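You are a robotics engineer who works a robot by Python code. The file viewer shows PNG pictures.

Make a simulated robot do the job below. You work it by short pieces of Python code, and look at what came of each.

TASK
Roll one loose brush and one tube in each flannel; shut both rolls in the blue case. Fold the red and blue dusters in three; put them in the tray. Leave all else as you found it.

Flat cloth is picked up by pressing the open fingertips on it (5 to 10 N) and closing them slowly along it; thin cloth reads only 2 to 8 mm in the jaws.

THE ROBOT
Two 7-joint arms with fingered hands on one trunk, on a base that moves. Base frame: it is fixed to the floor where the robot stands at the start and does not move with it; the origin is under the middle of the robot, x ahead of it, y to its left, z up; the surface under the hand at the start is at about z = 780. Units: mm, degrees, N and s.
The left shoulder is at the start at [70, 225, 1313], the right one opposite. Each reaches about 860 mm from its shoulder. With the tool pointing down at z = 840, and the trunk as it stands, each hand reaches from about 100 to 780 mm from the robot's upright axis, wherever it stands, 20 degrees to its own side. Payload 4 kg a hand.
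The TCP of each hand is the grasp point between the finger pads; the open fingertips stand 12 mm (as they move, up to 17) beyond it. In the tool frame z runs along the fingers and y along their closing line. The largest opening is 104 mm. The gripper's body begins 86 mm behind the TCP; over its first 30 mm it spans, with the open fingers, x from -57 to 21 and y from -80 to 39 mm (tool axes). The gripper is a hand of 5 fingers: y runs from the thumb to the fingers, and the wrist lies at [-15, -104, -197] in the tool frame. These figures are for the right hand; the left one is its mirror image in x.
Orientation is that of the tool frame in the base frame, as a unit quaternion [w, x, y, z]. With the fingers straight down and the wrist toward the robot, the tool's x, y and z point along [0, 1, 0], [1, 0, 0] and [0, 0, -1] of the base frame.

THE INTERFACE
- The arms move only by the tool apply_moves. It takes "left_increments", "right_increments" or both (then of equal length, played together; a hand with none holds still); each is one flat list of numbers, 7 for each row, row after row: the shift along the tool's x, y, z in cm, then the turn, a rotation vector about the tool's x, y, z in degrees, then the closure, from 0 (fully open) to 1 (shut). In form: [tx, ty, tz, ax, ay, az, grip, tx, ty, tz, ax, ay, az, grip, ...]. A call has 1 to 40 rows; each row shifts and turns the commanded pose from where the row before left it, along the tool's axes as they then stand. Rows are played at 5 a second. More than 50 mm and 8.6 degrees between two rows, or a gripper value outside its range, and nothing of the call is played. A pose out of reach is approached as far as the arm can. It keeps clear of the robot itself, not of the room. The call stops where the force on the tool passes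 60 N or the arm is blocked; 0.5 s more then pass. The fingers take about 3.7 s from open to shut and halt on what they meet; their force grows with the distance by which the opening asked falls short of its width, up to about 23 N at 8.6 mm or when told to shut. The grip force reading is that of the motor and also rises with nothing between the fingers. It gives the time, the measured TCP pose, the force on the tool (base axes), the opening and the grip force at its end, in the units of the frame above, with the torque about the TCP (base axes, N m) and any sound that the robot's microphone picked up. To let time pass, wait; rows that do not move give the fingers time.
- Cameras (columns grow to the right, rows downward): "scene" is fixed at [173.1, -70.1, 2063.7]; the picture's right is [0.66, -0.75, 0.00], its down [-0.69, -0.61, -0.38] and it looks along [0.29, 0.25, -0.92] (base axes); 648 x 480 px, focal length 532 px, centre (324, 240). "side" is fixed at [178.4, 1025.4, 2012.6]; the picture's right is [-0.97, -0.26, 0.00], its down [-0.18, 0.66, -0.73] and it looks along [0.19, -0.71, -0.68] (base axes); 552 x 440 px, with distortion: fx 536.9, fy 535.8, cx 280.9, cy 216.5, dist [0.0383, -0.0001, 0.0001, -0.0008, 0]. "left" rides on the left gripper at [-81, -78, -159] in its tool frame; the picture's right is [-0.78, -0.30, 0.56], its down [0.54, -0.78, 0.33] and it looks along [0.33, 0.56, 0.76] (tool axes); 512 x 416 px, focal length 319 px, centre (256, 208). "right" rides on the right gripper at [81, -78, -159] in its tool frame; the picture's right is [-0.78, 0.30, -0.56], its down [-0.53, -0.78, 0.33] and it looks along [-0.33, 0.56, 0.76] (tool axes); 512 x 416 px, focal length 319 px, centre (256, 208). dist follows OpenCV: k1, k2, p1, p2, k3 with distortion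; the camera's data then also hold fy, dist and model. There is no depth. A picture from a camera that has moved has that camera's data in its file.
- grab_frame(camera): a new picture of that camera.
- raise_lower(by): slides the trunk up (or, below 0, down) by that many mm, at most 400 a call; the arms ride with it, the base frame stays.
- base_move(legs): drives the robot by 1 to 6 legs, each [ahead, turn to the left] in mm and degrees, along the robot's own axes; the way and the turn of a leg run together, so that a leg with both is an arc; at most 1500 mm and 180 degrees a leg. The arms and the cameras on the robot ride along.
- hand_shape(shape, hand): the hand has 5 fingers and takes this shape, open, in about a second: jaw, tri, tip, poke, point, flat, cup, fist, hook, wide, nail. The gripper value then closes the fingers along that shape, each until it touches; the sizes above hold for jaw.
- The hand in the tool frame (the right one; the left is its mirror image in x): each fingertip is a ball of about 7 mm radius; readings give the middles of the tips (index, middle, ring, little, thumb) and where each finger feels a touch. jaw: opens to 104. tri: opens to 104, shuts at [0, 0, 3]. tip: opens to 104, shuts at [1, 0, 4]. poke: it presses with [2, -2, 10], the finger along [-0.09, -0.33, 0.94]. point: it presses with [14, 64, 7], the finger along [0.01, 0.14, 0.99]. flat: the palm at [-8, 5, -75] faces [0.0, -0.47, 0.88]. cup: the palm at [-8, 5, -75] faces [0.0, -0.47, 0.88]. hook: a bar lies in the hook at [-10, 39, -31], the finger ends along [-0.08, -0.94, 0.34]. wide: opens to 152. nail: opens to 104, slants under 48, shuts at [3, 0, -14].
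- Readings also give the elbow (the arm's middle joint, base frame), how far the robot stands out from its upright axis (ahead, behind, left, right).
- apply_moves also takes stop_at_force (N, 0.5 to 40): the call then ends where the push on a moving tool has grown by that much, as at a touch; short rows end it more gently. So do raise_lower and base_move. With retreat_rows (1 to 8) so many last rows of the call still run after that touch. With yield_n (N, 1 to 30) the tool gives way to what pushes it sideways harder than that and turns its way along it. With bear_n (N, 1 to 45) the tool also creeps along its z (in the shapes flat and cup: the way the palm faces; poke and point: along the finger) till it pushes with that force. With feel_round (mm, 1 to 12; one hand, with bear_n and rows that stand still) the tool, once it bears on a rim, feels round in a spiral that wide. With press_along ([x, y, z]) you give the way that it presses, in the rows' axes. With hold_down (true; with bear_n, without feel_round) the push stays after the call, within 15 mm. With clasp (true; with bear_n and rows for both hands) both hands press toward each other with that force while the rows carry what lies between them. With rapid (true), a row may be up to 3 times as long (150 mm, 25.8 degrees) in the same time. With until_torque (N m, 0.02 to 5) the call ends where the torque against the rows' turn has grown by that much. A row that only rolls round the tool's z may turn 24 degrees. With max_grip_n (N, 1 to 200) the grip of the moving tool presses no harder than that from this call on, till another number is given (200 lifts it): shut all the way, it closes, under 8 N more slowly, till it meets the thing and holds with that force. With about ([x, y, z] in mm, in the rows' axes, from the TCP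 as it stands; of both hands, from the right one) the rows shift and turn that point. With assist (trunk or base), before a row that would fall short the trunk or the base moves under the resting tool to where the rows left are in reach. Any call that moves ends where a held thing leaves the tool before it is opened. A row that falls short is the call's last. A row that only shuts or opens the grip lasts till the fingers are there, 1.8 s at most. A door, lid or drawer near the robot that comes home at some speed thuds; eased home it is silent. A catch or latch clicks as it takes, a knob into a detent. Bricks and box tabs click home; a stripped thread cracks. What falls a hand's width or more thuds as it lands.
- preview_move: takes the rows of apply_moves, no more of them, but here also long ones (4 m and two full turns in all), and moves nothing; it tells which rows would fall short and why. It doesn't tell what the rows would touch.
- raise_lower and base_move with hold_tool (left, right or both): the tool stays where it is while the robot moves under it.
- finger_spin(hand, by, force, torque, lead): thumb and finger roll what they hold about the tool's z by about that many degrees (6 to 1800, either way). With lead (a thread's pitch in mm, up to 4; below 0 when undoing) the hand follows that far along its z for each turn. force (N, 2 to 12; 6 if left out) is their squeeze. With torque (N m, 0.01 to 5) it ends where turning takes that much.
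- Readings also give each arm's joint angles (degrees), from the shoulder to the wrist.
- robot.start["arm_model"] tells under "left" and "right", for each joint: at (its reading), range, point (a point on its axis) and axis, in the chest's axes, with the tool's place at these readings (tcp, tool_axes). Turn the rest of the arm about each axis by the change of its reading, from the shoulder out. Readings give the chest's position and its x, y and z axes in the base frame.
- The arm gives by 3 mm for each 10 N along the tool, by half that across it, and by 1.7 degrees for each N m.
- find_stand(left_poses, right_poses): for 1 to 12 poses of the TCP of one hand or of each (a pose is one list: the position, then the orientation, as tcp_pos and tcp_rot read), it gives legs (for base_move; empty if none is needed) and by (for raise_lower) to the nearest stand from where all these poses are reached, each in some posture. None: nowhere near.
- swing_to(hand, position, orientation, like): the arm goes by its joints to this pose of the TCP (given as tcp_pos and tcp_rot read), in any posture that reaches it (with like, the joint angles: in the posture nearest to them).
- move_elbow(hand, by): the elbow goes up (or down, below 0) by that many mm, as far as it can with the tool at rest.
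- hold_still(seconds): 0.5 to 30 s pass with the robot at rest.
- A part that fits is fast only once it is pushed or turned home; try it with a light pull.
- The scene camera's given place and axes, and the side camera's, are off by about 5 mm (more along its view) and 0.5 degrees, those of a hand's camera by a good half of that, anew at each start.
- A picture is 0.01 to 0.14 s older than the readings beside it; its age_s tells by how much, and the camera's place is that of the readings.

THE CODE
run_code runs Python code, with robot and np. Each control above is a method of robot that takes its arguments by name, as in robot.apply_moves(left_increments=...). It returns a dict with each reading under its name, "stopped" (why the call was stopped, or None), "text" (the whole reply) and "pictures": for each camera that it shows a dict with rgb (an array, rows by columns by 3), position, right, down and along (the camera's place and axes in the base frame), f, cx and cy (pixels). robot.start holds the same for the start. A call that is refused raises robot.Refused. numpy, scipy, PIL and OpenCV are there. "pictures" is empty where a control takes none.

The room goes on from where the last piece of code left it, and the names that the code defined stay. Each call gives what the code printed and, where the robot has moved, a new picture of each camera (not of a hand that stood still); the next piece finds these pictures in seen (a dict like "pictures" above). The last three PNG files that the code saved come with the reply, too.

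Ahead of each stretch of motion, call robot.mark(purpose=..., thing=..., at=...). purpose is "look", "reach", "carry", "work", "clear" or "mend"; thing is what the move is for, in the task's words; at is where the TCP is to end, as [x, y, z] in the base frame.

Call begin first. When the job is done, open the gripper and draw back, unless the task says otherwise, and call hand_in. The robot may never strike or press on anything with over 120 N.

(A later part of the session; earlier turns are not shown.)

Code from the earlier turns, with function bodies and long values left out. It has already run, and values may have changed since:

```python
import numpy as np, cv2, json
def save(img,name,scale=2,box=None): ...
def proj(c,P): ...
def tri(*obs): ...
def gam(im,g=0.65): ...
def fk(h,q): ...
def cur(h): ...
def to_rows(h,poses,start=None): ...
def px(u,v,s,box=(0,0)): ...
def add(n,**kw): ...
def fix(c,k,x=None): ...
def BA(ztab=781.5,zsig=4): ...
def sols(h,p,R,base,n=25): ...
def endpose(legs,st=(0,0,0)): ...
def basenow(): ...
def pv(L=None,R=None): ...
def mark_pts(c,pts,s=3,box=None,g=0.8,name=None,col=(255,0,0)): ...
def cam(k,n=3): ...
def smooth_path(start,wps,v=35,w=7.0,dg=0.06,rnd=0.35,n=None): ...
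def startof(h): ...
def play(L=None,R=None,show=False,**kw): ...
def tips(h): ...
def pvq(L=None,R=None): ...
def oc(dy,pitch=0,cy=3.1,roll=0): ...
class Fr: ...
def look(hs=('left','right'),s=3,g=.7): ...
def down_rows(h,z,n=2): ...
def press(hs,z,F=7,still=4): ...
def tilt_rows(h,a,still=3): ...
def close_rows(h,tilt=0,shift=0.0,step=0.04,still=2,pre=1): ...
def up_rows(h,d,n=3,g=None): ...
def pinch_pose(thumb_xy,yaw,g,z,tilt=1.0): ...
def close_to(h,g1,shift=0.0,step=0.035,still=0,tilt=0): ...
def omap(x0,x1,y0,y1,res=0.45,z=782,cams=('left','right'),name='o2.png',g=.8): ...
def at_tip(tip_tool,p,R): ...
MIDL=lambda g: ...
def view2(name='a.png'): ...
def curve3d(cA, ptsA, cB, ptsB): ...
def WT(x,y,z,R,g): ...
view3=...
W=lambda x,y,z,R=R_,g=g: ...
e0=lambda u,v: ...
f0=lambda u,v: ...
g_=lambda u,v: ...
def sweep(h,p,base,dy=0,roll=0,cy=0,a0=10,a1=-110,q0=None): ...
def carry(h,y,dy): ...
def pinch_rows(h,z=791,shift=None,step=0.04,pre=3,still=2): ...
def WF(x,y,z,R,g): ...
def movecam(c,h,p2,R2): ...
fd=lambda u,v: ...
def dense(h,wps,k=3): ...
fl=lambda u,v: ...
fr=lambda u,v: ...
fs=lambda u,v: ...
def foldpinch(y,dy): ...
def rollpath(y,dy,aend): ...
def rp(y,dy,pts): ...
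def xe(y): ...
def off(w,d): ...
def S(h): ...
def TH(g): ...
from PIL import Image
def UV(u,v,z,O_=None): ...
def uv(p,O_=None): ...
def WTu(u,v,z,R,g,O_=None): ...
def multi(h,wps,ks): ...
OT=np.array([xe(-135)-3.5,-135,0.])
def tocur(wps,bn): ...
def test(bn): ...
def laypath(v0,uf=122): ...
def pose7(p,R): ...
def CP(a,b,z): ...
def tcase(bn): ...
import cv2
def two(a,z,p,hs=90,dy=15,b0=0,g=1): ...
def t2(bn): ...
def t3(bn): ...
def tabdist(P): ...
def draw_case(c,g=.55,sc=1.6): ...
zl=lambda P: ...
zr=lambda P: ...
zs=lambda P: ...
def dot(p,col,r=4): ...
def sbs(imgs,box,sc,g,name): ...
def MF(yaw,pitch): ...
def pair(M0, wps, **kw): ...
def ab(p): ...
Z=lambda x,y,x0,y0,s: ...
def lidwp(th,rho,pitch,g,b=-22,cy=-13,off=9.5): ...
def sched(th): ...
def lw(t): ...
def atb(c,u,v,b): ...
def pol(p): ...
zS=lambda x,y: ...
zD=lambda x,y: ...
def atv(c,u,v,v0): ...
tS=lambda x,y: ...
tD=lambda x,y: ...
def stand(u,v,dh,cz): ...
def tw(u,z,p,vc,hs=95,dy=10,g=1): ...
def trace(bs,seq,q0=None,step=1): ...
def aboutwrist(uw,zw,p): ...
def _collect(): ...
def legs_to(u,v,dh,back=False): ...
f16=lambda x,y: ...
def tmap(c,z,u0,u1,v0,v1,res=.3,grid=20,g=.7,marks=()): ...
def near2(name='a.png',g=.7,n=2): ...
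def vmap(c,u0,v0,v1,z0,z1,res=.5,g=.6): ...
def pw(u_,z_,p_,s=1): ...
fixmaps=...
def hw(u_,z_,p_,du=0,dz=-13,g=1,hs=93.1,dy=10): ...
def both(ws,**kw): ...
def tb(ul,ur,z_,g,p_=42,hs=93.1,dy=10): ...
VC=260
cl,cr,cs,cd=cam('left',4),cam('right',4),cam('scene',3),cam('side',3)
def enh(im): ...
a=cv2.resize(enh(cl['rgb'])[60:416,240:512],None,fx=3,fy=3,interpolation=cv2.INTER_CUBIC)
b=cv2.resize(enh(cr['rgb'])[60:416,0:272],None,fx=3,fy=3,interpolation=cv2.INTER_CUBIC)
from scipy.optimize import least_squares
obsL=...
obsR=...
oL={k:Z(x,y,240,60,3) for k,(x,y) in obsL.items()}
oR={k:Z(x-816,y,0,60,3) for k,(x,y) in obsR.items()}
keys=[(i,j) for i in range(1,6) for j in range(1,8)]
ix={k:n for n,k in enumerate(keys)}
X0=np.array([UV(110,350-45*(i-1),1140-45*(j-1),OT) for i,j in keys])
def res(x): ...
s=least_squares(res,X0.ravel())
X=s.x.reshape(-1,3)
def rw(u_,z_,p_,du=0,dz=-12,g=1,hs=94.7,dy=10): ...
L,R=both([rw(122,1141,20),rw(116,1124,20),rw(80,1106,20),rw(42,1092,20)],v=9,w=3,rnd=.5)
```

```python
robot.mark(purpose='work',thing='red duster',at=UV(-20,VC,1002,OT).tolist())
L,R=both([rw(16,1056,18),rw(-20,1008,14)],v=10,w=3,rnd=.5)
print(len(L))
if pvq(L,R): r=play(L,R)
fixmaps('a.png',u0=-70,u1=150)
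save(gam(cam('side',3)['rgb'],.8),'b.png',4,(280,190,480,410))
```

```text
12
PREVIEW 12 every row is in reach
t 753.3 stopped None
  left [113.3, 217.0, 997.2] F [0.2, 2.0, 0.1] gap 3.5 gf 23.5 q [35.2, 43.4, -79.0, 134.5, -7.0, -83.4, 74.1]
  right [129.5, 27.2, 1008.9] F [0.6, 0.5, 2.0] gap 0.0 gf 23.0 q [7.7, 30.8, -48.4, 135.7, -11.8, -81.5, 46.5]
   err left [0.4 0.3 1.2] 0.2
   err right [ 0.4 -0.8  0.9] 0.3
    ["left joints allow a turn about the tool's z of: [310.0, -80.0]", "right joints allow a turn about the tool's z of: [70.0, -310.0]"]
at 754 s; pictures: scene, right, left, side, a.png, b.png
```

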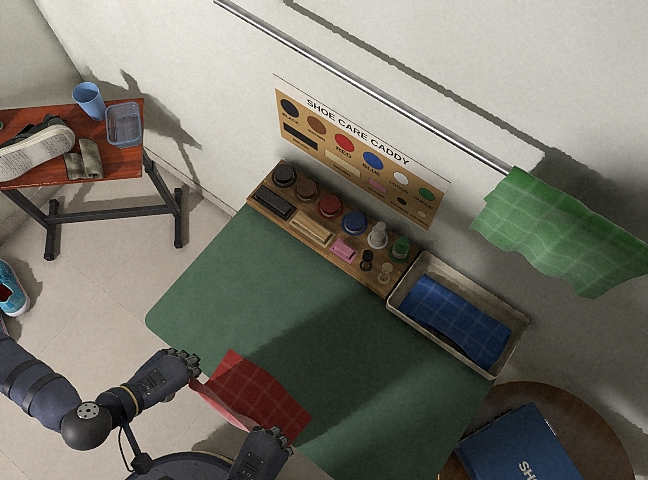

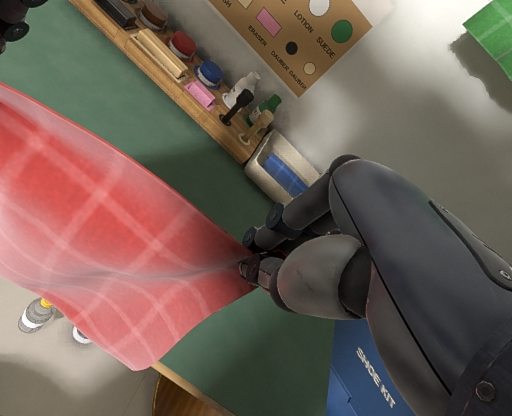

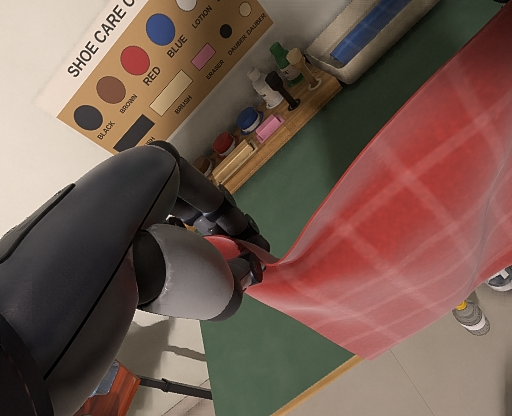

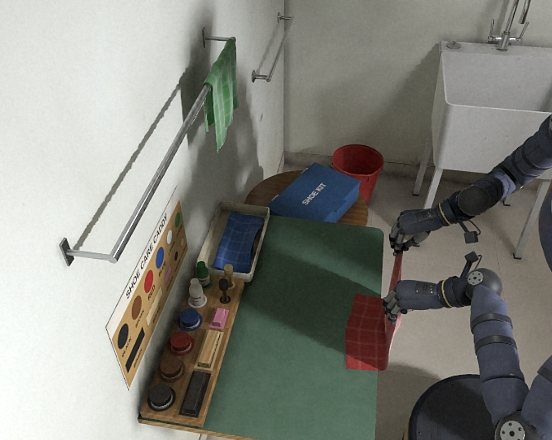

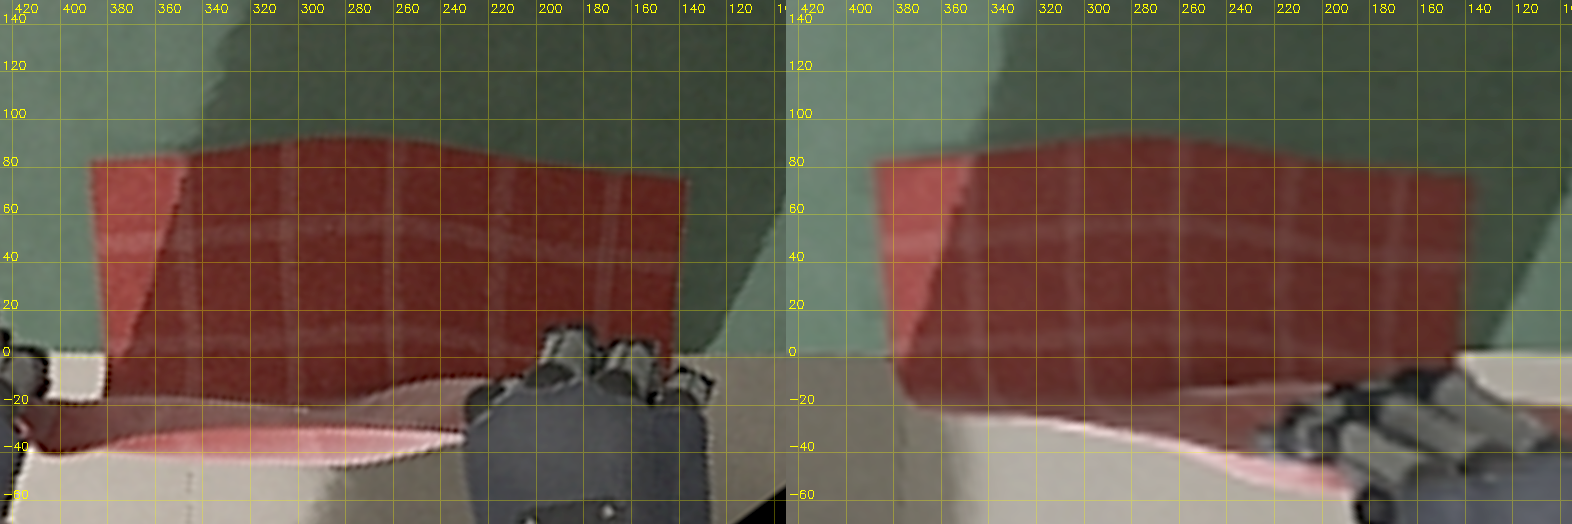

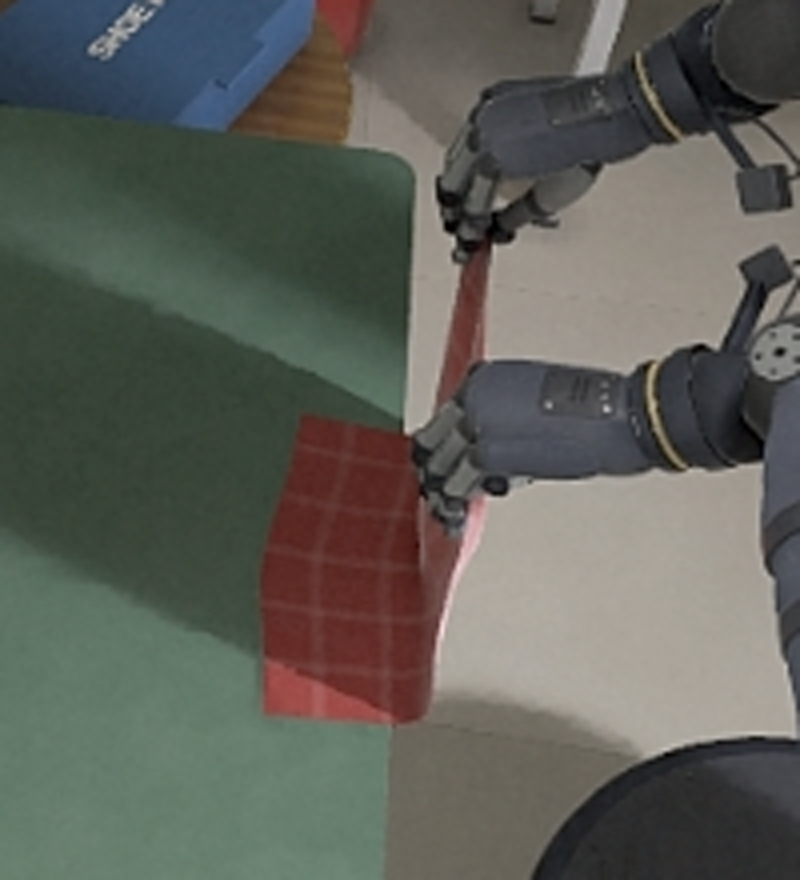

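```python
robot.mark(purpose='work',thing='red duster',at=UV(152,VC,856,OT).tolist())
L,R=both([rw(40,960,10),rw(100,900,3),rw(152,862,-4)],v=11,w=3,rnd=.6)
print(len(L))
if pvq(L,R): r=play(L,R)
fixmaps('a.png',u0=-70,u1=190)
save(gam(cam('side',3)['rgb'],.8),'b.png',4,(260,190,460,410))
Image.fromarray(np.hstack([tmap(cam(k,3),786,-60,170,VC-165,VC+165,.42,g=.7) for k in ('left','right')])).save('c.png')
```

```text
23
PREVIEW 23 every row is in reach
t 758.5 stopped None
  left [284.4, 231.7, 851.2] F [-1.1, 2.3, -1.1] gap 3.5 gf 22.8 q [47.2, 26.2, -77.4, 77.5, 26.9, -51.6, 54.8]
  right [300.8, 42.1, 863.0] F [-2.0, -0.9, 1.2] gap 0.0 gf 22.8 q [30.2, 17.1, -45.7, 79.0, 16.2, -61.2, 32.4]
   err left [0.1 0.3 1.2] 0.3
   err right [ 0.4 -0.6  1. ] 0.1
    ["left joints allow a turn about the tool's z of: [30.0, -100.0]", "right joints allow a turn about the tool's z of: [90.0, -90.0]"]
at 759 s; pictures: scene, right, left, side, a.png, b.png, c.png
```

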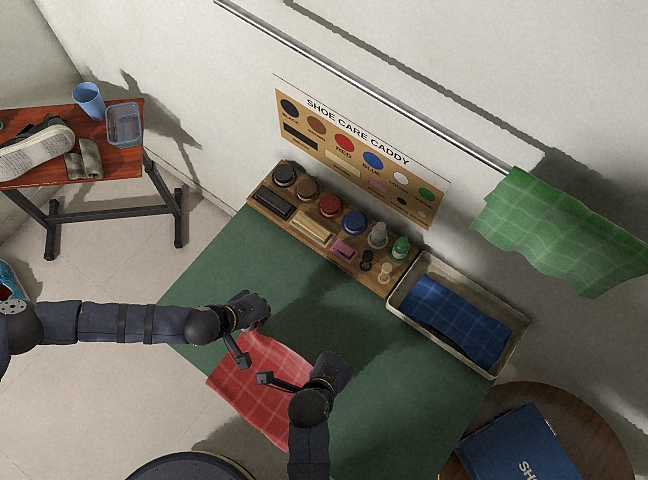

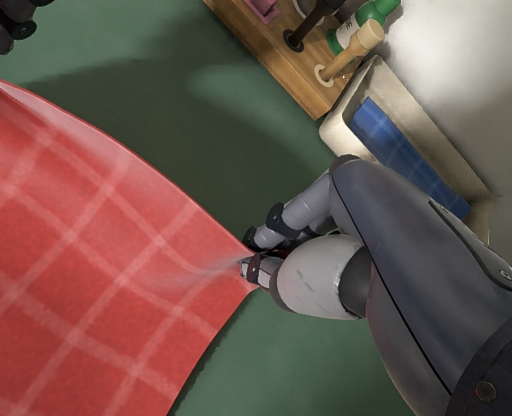

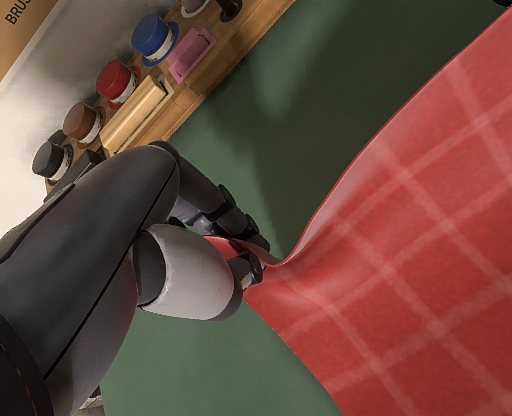

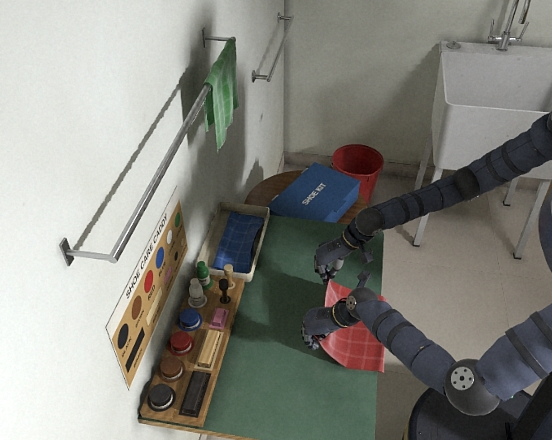

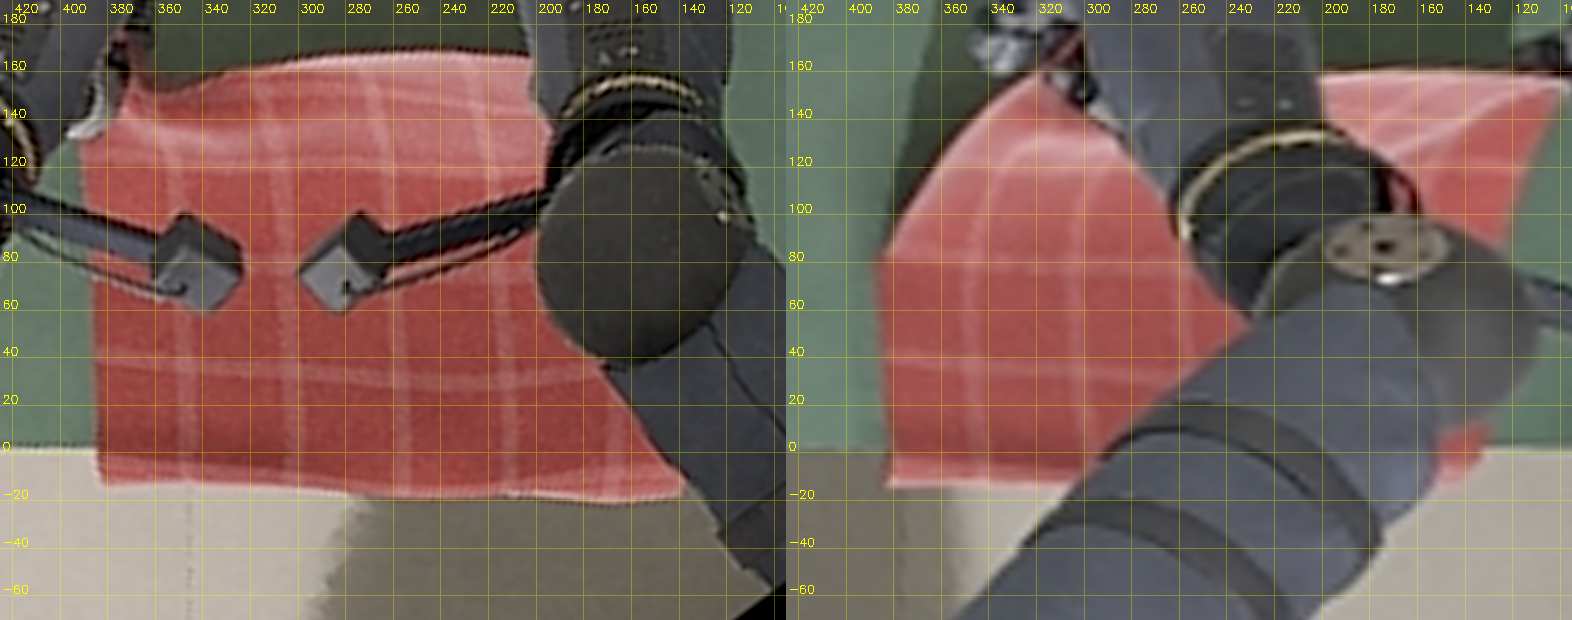

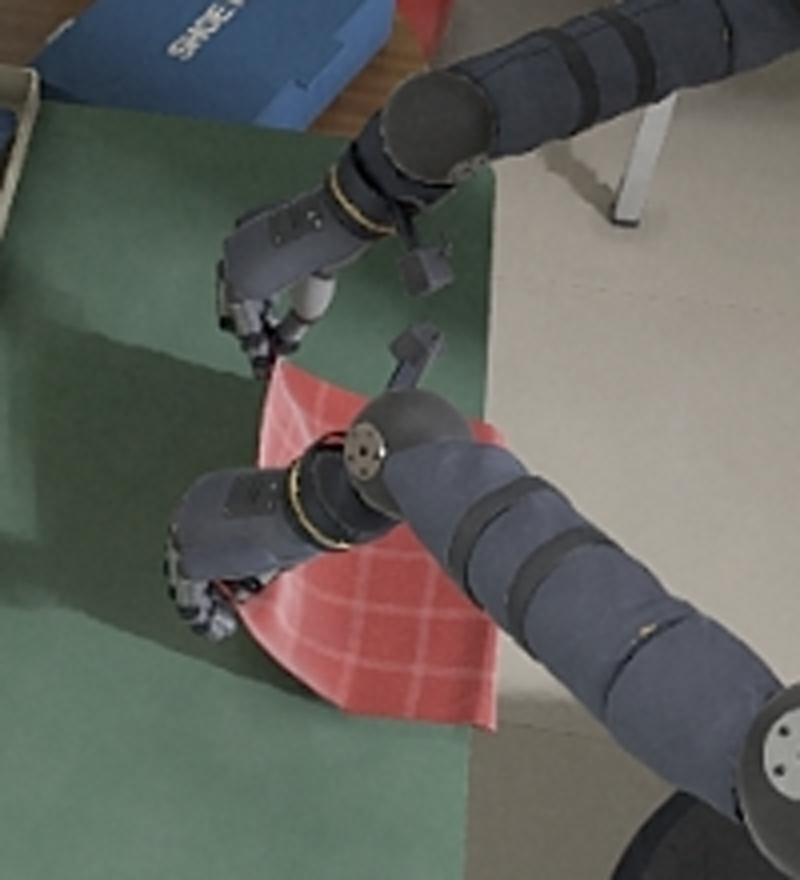

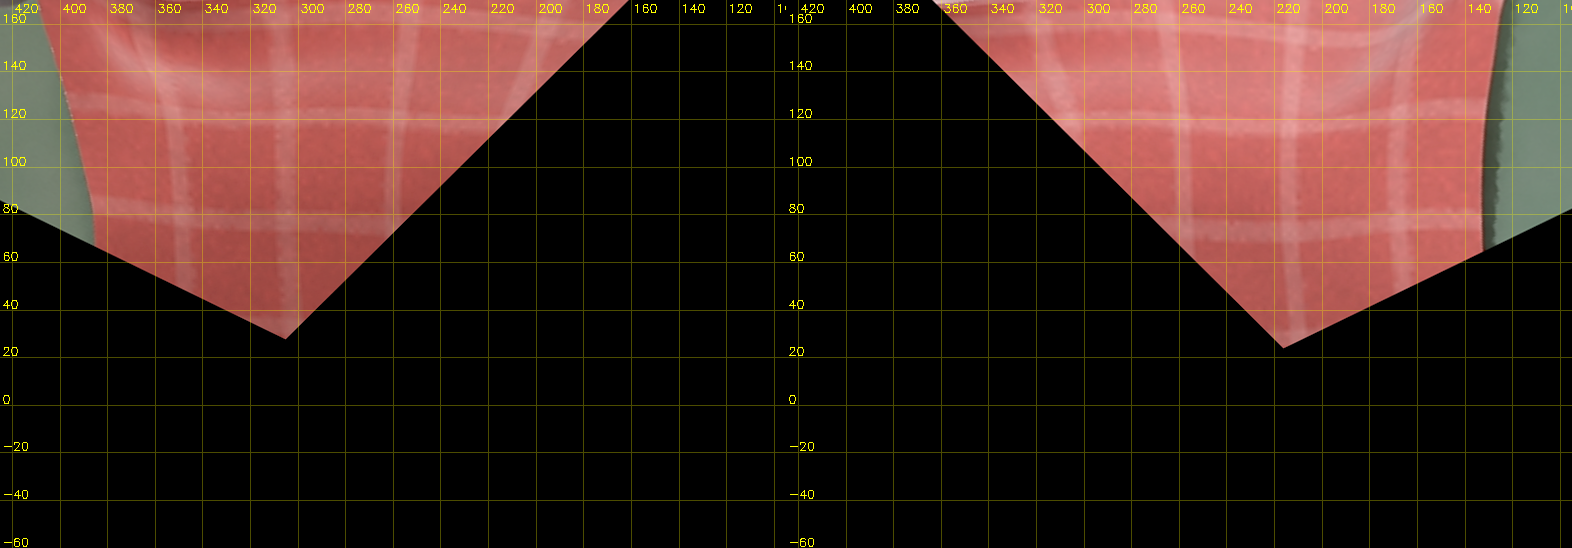

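```python
robot.mark(purpose='work',thing='red duster',at=UV(-4,VC,802,OT).tolist())
L,R=both([rw(126,876,2),rw(92,882,10,2,-11),rw(46,848,26,8,-7),rw(-9,803,42,10,0,hs=94.8)],v=10,w=3.5,rnd=.6)
print(len(L))
if pvq(L,R): r=play(L,R)
fixmaps('a.png',u0=-70,u1=150)
save(gam(cam('side',3)['rgb'],.8),'b.png',5,(300,250,460,410))
view3('c.png')
```

```text
21
PREVIEW 21 every row is in reach
t 763.3 stopped None
  left [133.6, 219.0, 804.7] F [1.3, 1.0, 0.3] gap 3.2 gf 22.6 q [12.9, 29.4, -82.4, 84.5, -72.8, -64.3, 112.8]
  right [140.7, 28.5, 804.6] F [0.2, 0.6, 2.4] gap 0.0 gf 23.1 q [-10.9, 19.0, -45.7, 85.0, -98.3, -40.2, 110.5]
   err left [-0.2  0.4  1.7] 0.2
   err right [ 0.7 -0.3  1.6] 0.1
    ["left joints allow a turn about the tool's z of: [130.0, -130.0]", "right joints allow a turn about the tool's z of: [70.0, -40.0]"]
at 763 s; pictures: scene, right, left, side, a.png, b.png, c.png
```

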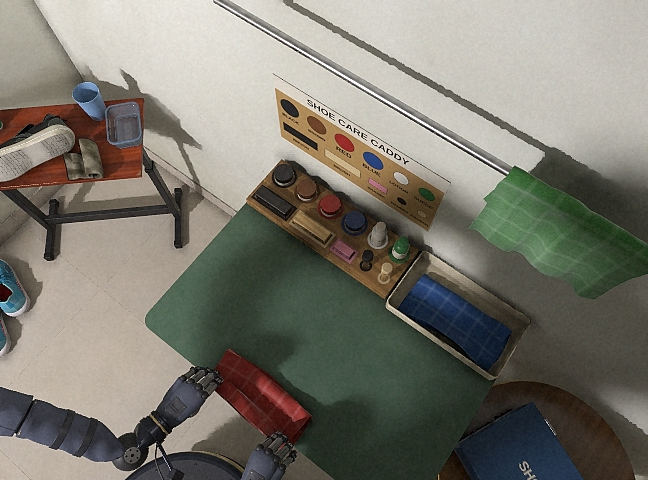

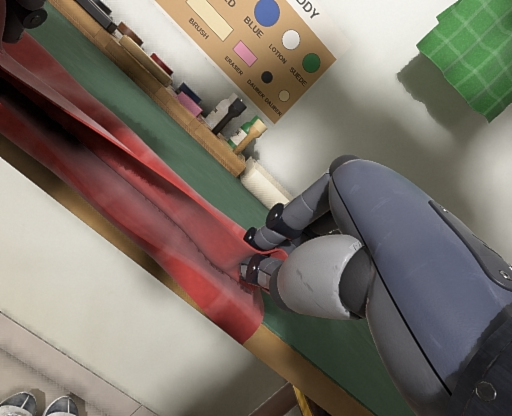

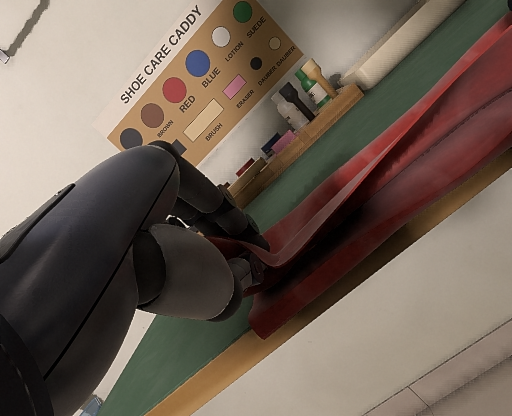

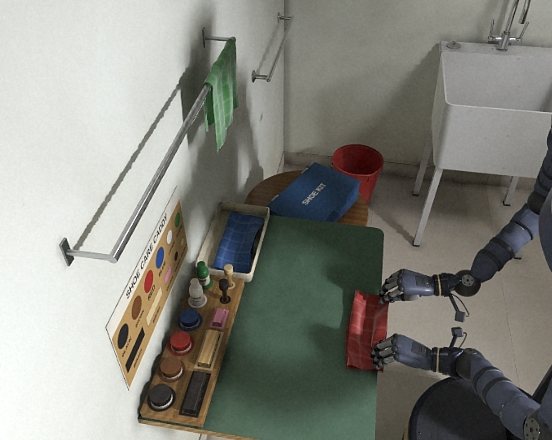

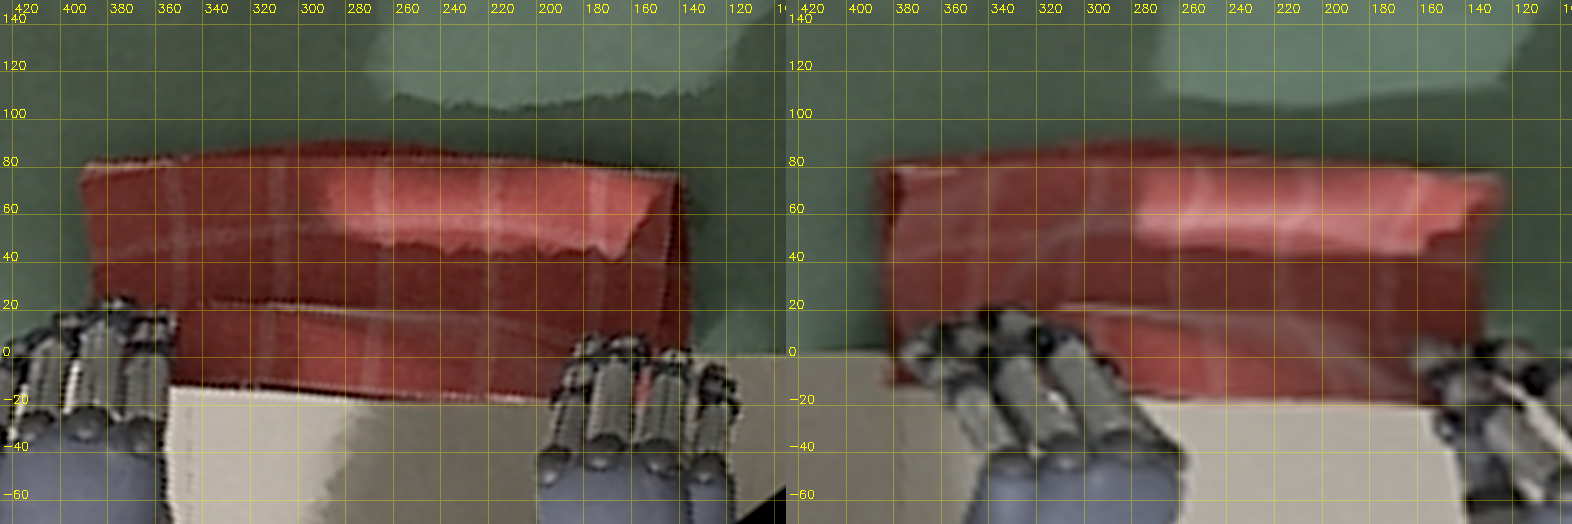

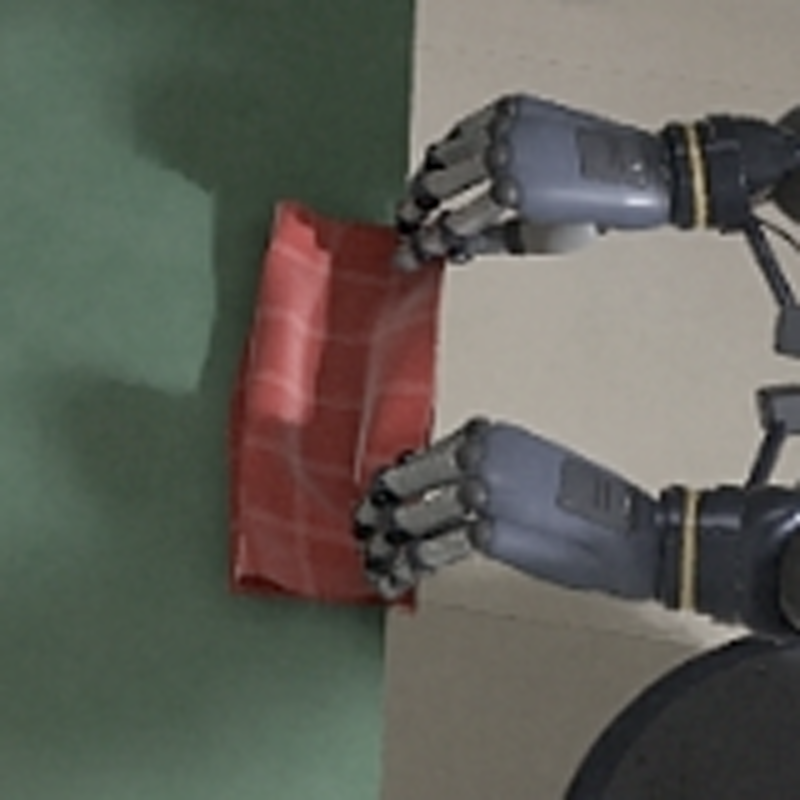

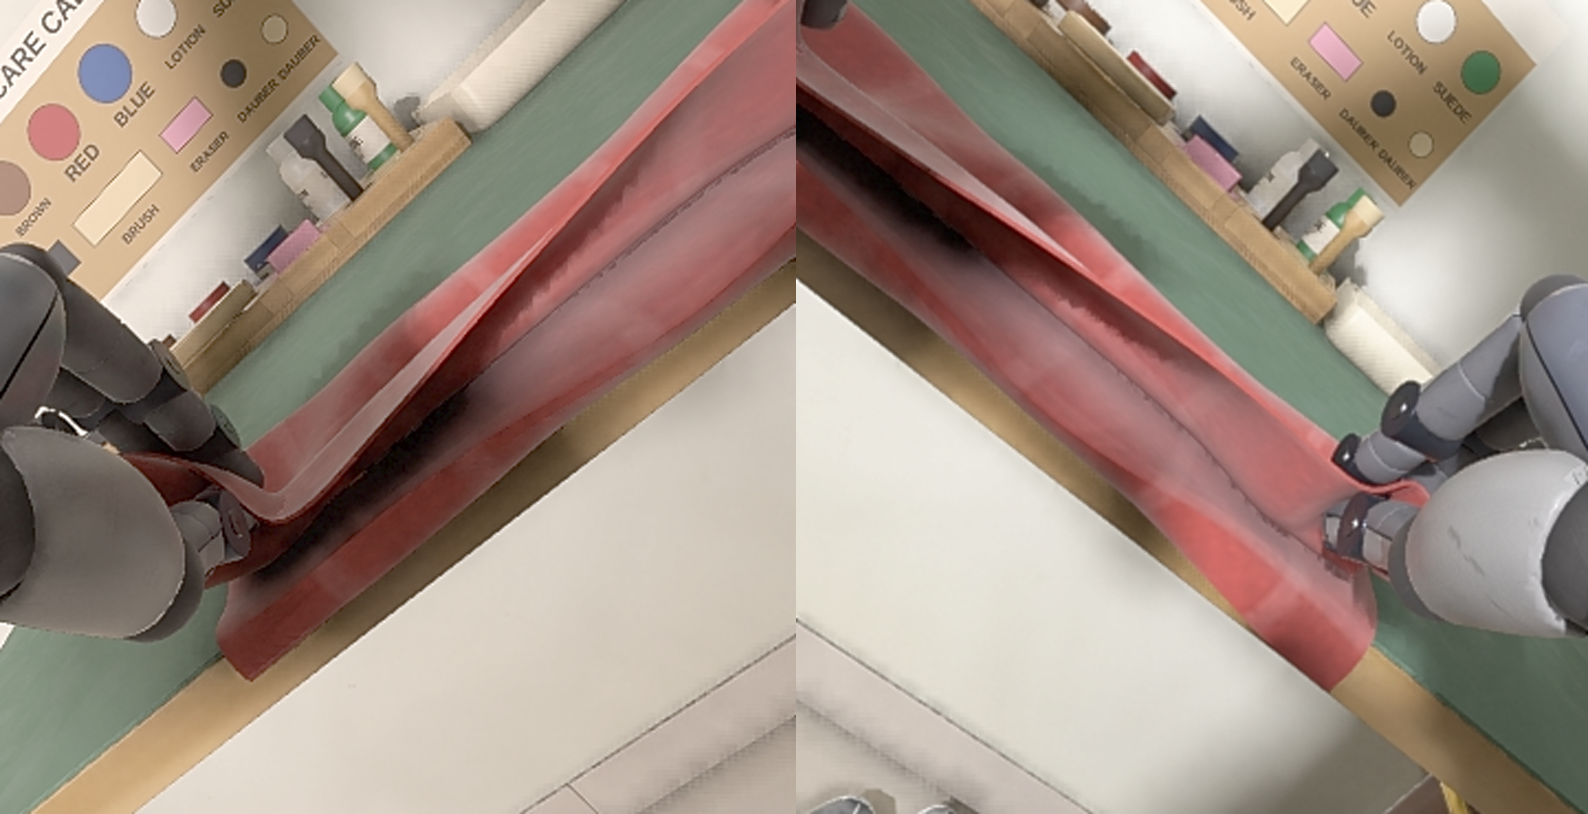

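```python
cl,cr=cam('left',3),cam('right',3)
A=[Z(x,y,150,30,2.2) for x,y in [(330,480),(400,415),(470,330),(550,240),(640,150),(720,70)]]
B=[Z(x-796,y,0,30,2.2) for x,y in [(800,95),(900,155),(1000,225),(1090,278),(1180,335),(1260,400),(1335,470)]]
for P,e in curve3d(cl,A,cr,B): print(uv(P,OT),e)
cs,cd=cam('scene',4),cam('side',4)
for nm,c,p in (('L crease corner',cl,Z(250,680,150,30,2.2)),('R crease corner',cr,Z(1333-796,690,0,30,2.2))):
    for v0 in ((378,384,390) if nm[0]=='L' else (130,136,142)): print(nm,v0,uv(atv(c,*p,v0),OT))
print('tips L',[uv(t,OT).tolist() for t in tips('left')]);print('tips R',[uv(t,OT).tolist() for t in tips('right')])
Image.fromarray(np.hstack([vmap(c,-15,VC-160,VC+160,740,840,.4,.6) for c in (cl,cr)])).save('a.png')
save(gam(cs['rgb'],.7),'b.png',8,(200,335,330,455))
```

```text
[ 41. 341. 781.] [0.0, 0.0]
[-20. 304. 804.] [0.0, 0.0]
[  3. 278. 801.] [0.0, 0.0]
[-19. 255. 812.] [0.0, 0.0]
[-45. 241. 822.] [0.0, 0.0]
[-61. 233. 827.] [0.0, 0.0]
L crease corner 378 [-22. 378. 777.]
L crease corner 384 [-12. 384. 772.]
L crease corner 390 [ -1. 390. 766.]
R crease corner 130 [ -9. 130. 762.]
R crease corner 136 [-20. 136. 768.]
R crease corner 142 [-30. 142. 774.]
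tips L [[11.0, 352.0, 808.0], [11.0, 366.0, 808.0], [7.0, 382.0, 811.0], [3.0, 396.0, 823.0], [2.0, 356.0, 807.0]]
tips R [[1.0, 173.0, 806.0], [-0.0, 155.0, 804.0], [-5.0, 136.0, 808.0], [-10.0, 123.0, 820.0], [-5.0, 165.0, 804.0]]
at 763 s; pictures: a.png, b.png
```

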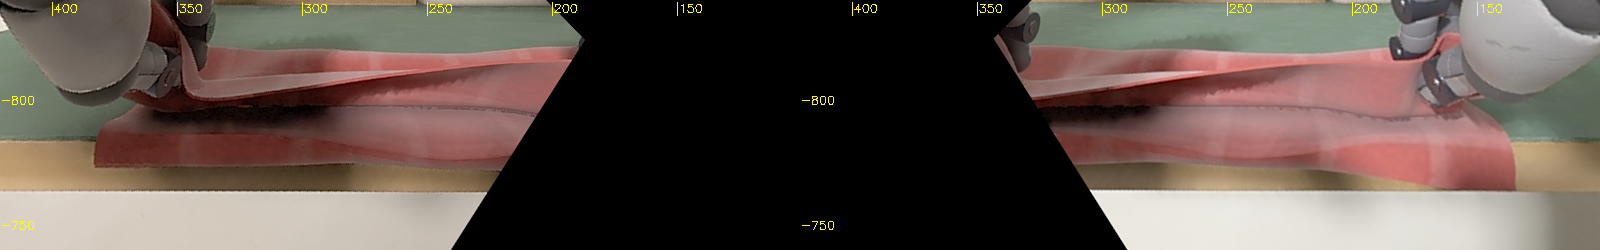

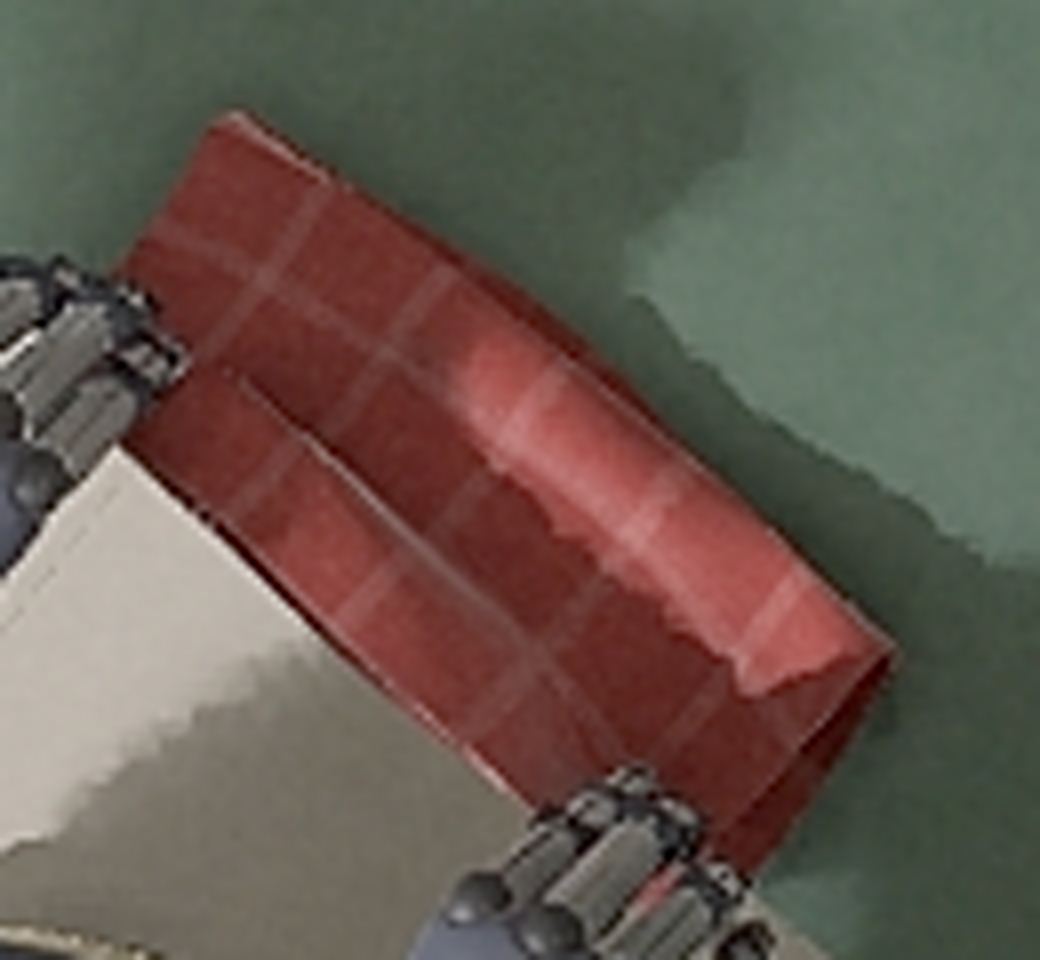

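```python
def tr(ul,ur,z_,g,p_=42,hs=94.8): return tb(ul,ur,z_,g,p_,hs)
def seq2(ws,ks):
    return multi('left',[w[0] for w in ws],ks),multi('right',[w[1] for w in ws],ks)
ws=[tr(-6,-14,796,.72),tr(-44,-44,794,.6),tr(-44,-44,752,.16)]
robot.mark(purpose='reach',thing='folded red duster',at=((ws[-1][0][0]+ws[-1][1][0])/2).tolist())
L,R=seq2(ws,[5,5,8])
print(uv(L[4][0],OT),uv(R[4][0],OT),uv(L[-1][0],OT),uv(R[-1][0],OT))
if pvq(L,R): r=play(L,R)
fixmaps('a.png',u0=-70,u1=150)
cl,cr=cam('left',3),cam('right',3)
Image.fromarray(np.vstack([vmap(c,-15,VC-160,VC+160,720,850,.3,.6) for c in (cl,cr)])).save('b.png')
view3('c.png')
print('tips L',[uv(t,OT).tolist() for t in tips('left')]);print('tips R',[uv(t,OT).tolist() for t in tips('right')])
```

```text
[  9. 352. 813.] [  1. 168. 813.] [ -8. 347. 788.] [ -8. 173. 788.]
PREVIEW 18 every row is in reach
t 767.4 stopped None
  left [125.2, 210.9, 789.1] F [0.2, 0.1, 0.9] gap 87.9 gf 0.1 q [12.3, 27.0, -83.5, 80.5, -74.4, -65.3, 115.1]
  right [141.5, 35.9, 789.2] F [-2.1, 1.4, 3.0] gap 88.4 gf 0.1 q [-8.9, 17.5, -47.5, 80.1, -100.5, -41.8, 114.1]
   err left [-0.5  0.6  1.3] 0.2
   err right [ 0.9 -0.6  1.4] 0.1
    ["left joints allow a turn about the tool's z of: [130.0, -130.0]", "right joints allow a turn about the tool's z of: [70.0, -40.0]"]
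tips L [[32.0, 333.0, 819.0], [33.0, 350.0, 821.0], [33.0, 367.0, 826.0], [24.0, 381.0, 839.0], [-44.0, 358.0, 753.0]]
tips R [[32.0, 187.0, 819.0], [34.0, 170.0, 820.0], [35.0, 153.0, 824.0], [25.0, 138.0, 838.0], [-43.0, 163.0, 754.0]]
at 767 s; pictures: scene, right, left, side, a.png, b.png, c.png
```

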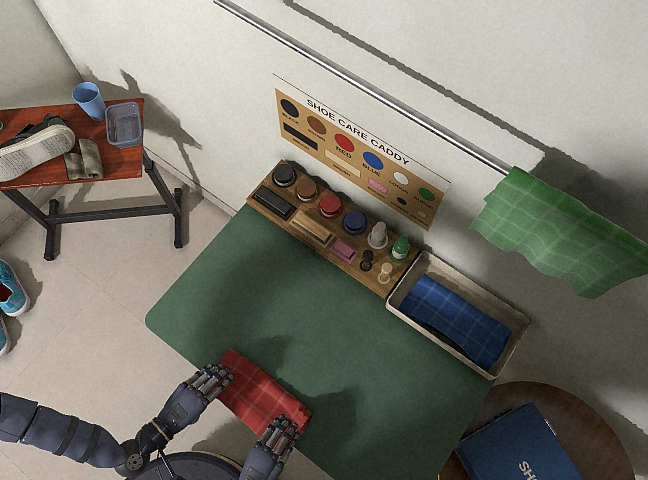

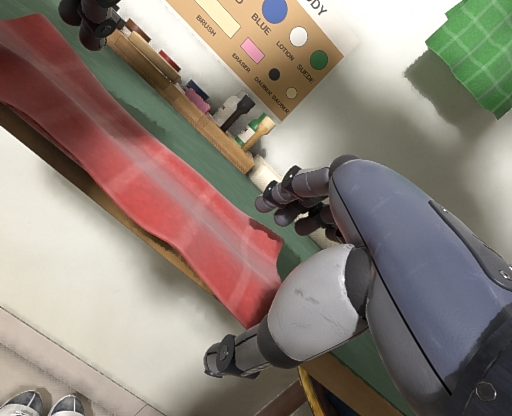

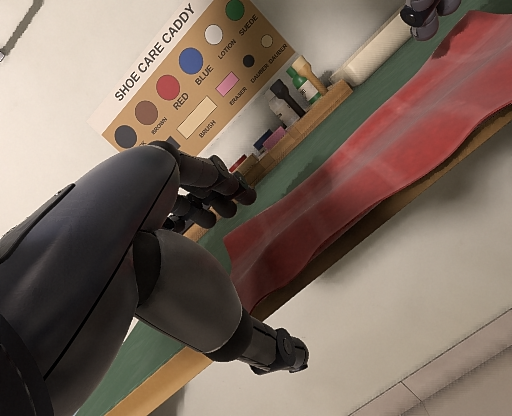

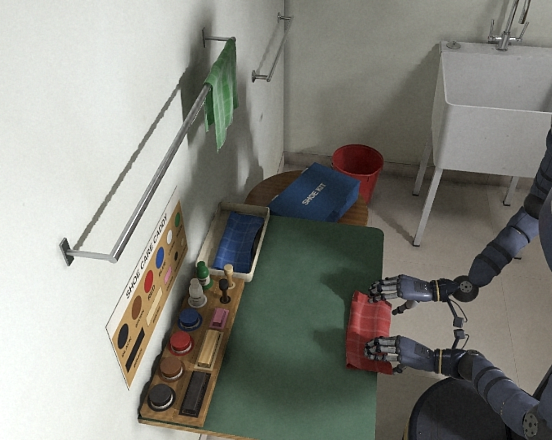

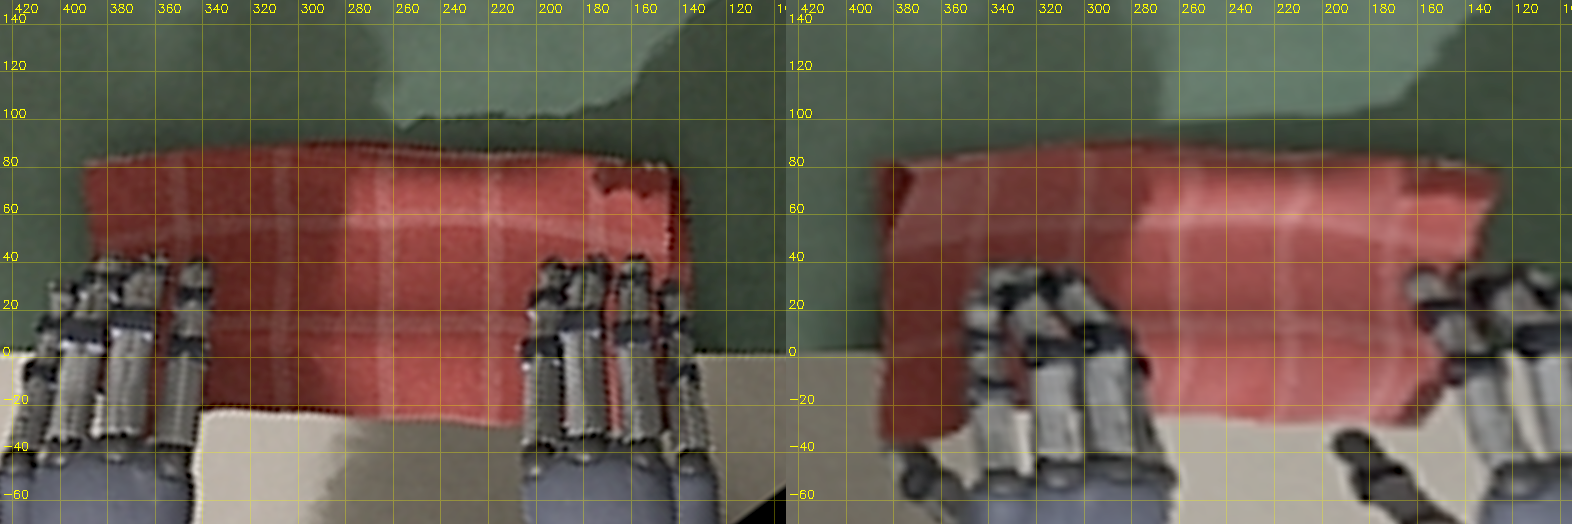

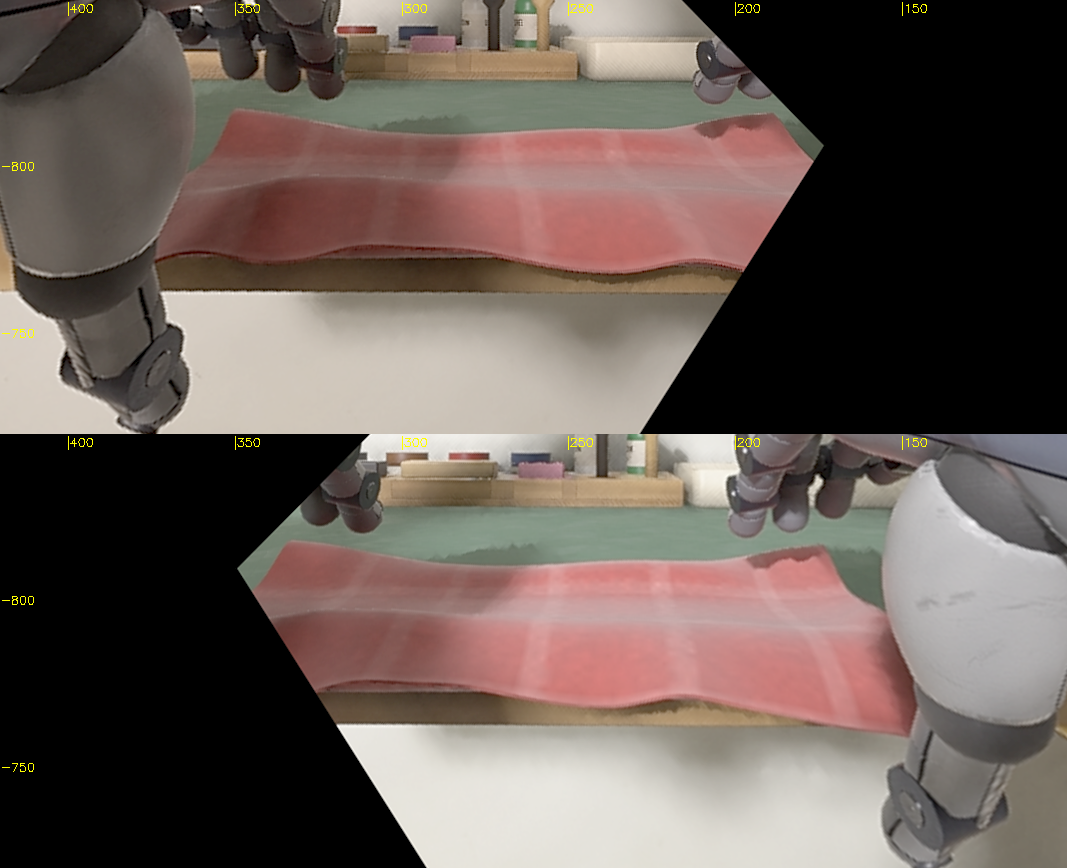

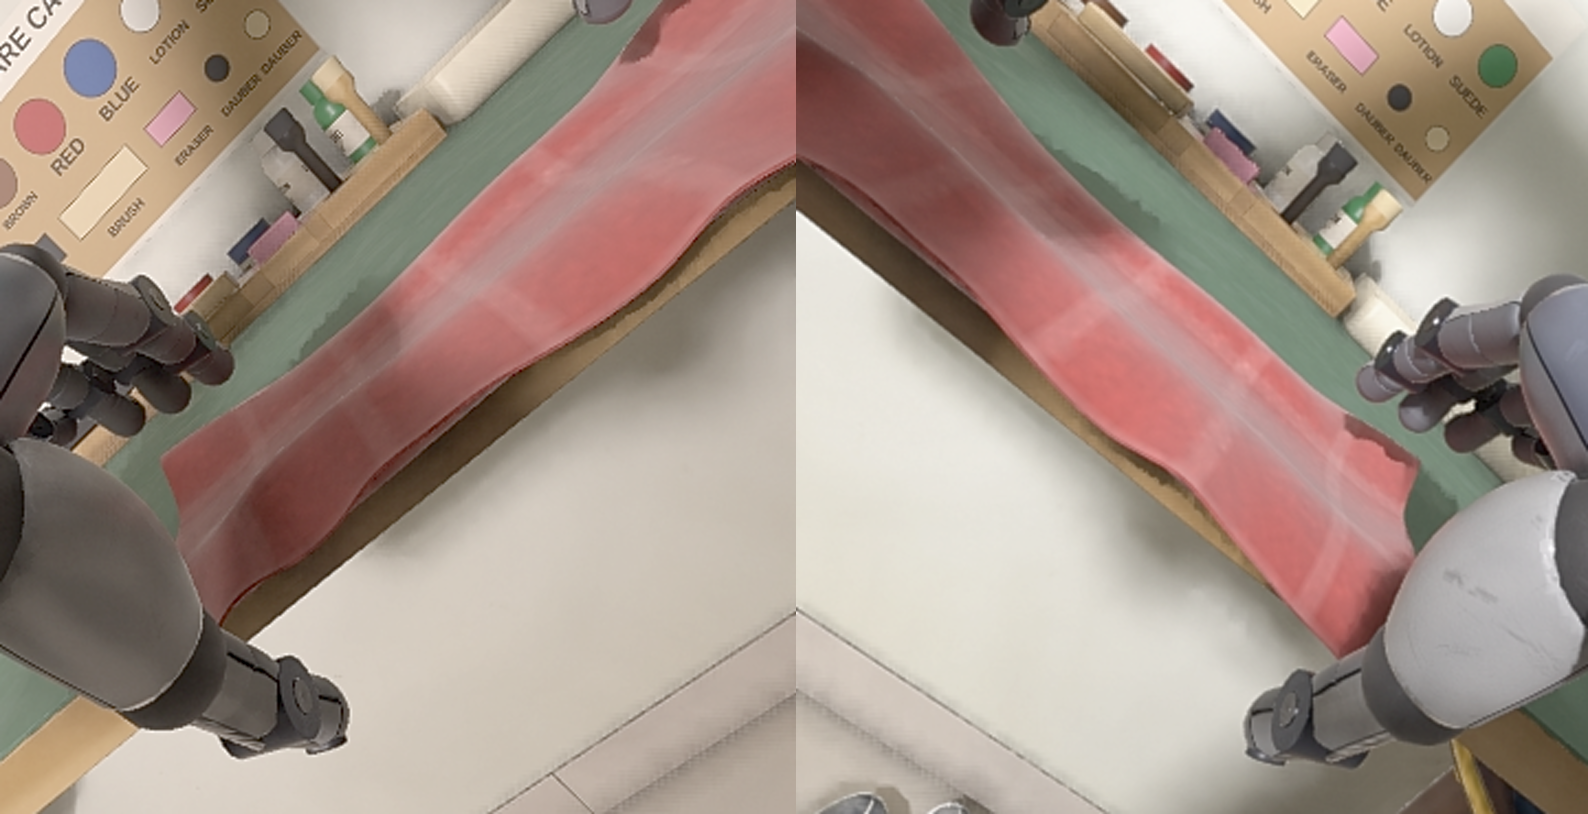

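```python
ws=[tr(-30,-30,746,.1),tr(-10,-10,746,.1),tr(-9,-9,778,.42),tr(-5,-5,788,.6),tr(2,2,790,.8),tr(2,2,790,1),tr(2,2,790,1)]
robot.mark(purpose='reach',thing='folded red duster',at=((ws[-1][0][0]+ws[-1][1][0])/2).tolist())
L,R=seq2(ws,[2,3,7,4,4,5,3])
if pvq(L,R): r=play(L,R)
fixmaps('a.png',u0=-70,u1=150)
near2('b.png',.6)
view3('c.png')
print('tips L',[uv(t,OT).tolist() for t in tips('left')]);print('tips R',[uv(t,OT).tolist() for t in tips('right')])
print(uv(cur('left')[0],OT),uv(cur('right')[0],OT))
```

```text
PREVIEW 28 every row is in reach
t 773.4 stopped None
  left [138.6, 220.0, 797.9] F [-0.3, 1.2, 0.5] gap 0.0 gf 20.2 q [13.7, 28.6, -83.0, 82.2, -72.8, -64.0, 114.3]
  right [154.9, 29.3, 798.1] F [-1.2, 2.0, 1.7] gap 4.1 gf 23.3 q [-8.9, 17.9, -45.2, 82.0, -99.2, -39.2, 112.2]
   err left [-0.4  1.   0.8] 0.2
   err right [-0.3 -0.8  1. ] 0.1
    ['left_mean force: [-0.19, 1.38, 0.42]', 'right_mean force: [-1.25, 1.57, 1.54]', "left joints allow a turn about the tool's z of: [120.0, -130.0]", "right joints allow a turn about the tool's z of: [70.0, -40.0]"]
tips L [[12.0, 347.0, 797.0], [15.0, 367.0, 798.0], [10.0, 384.0, 802.0], [4.0, 396.0, 813.0], [2.0, 356.0, 789.0]]
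tips R [[15.0, 168.0, 801.0], [15.0, 156.0, 801.0], [11.0, 138.0, 802.0], [7.0, 123.0, 815.0], [2.0, 163.0, 793.0]]
[  6. 356. 798.] [  6. 164. 798.]
at 774 s; pictures: scene, right, left, side, a.png, b.png, c.png
```

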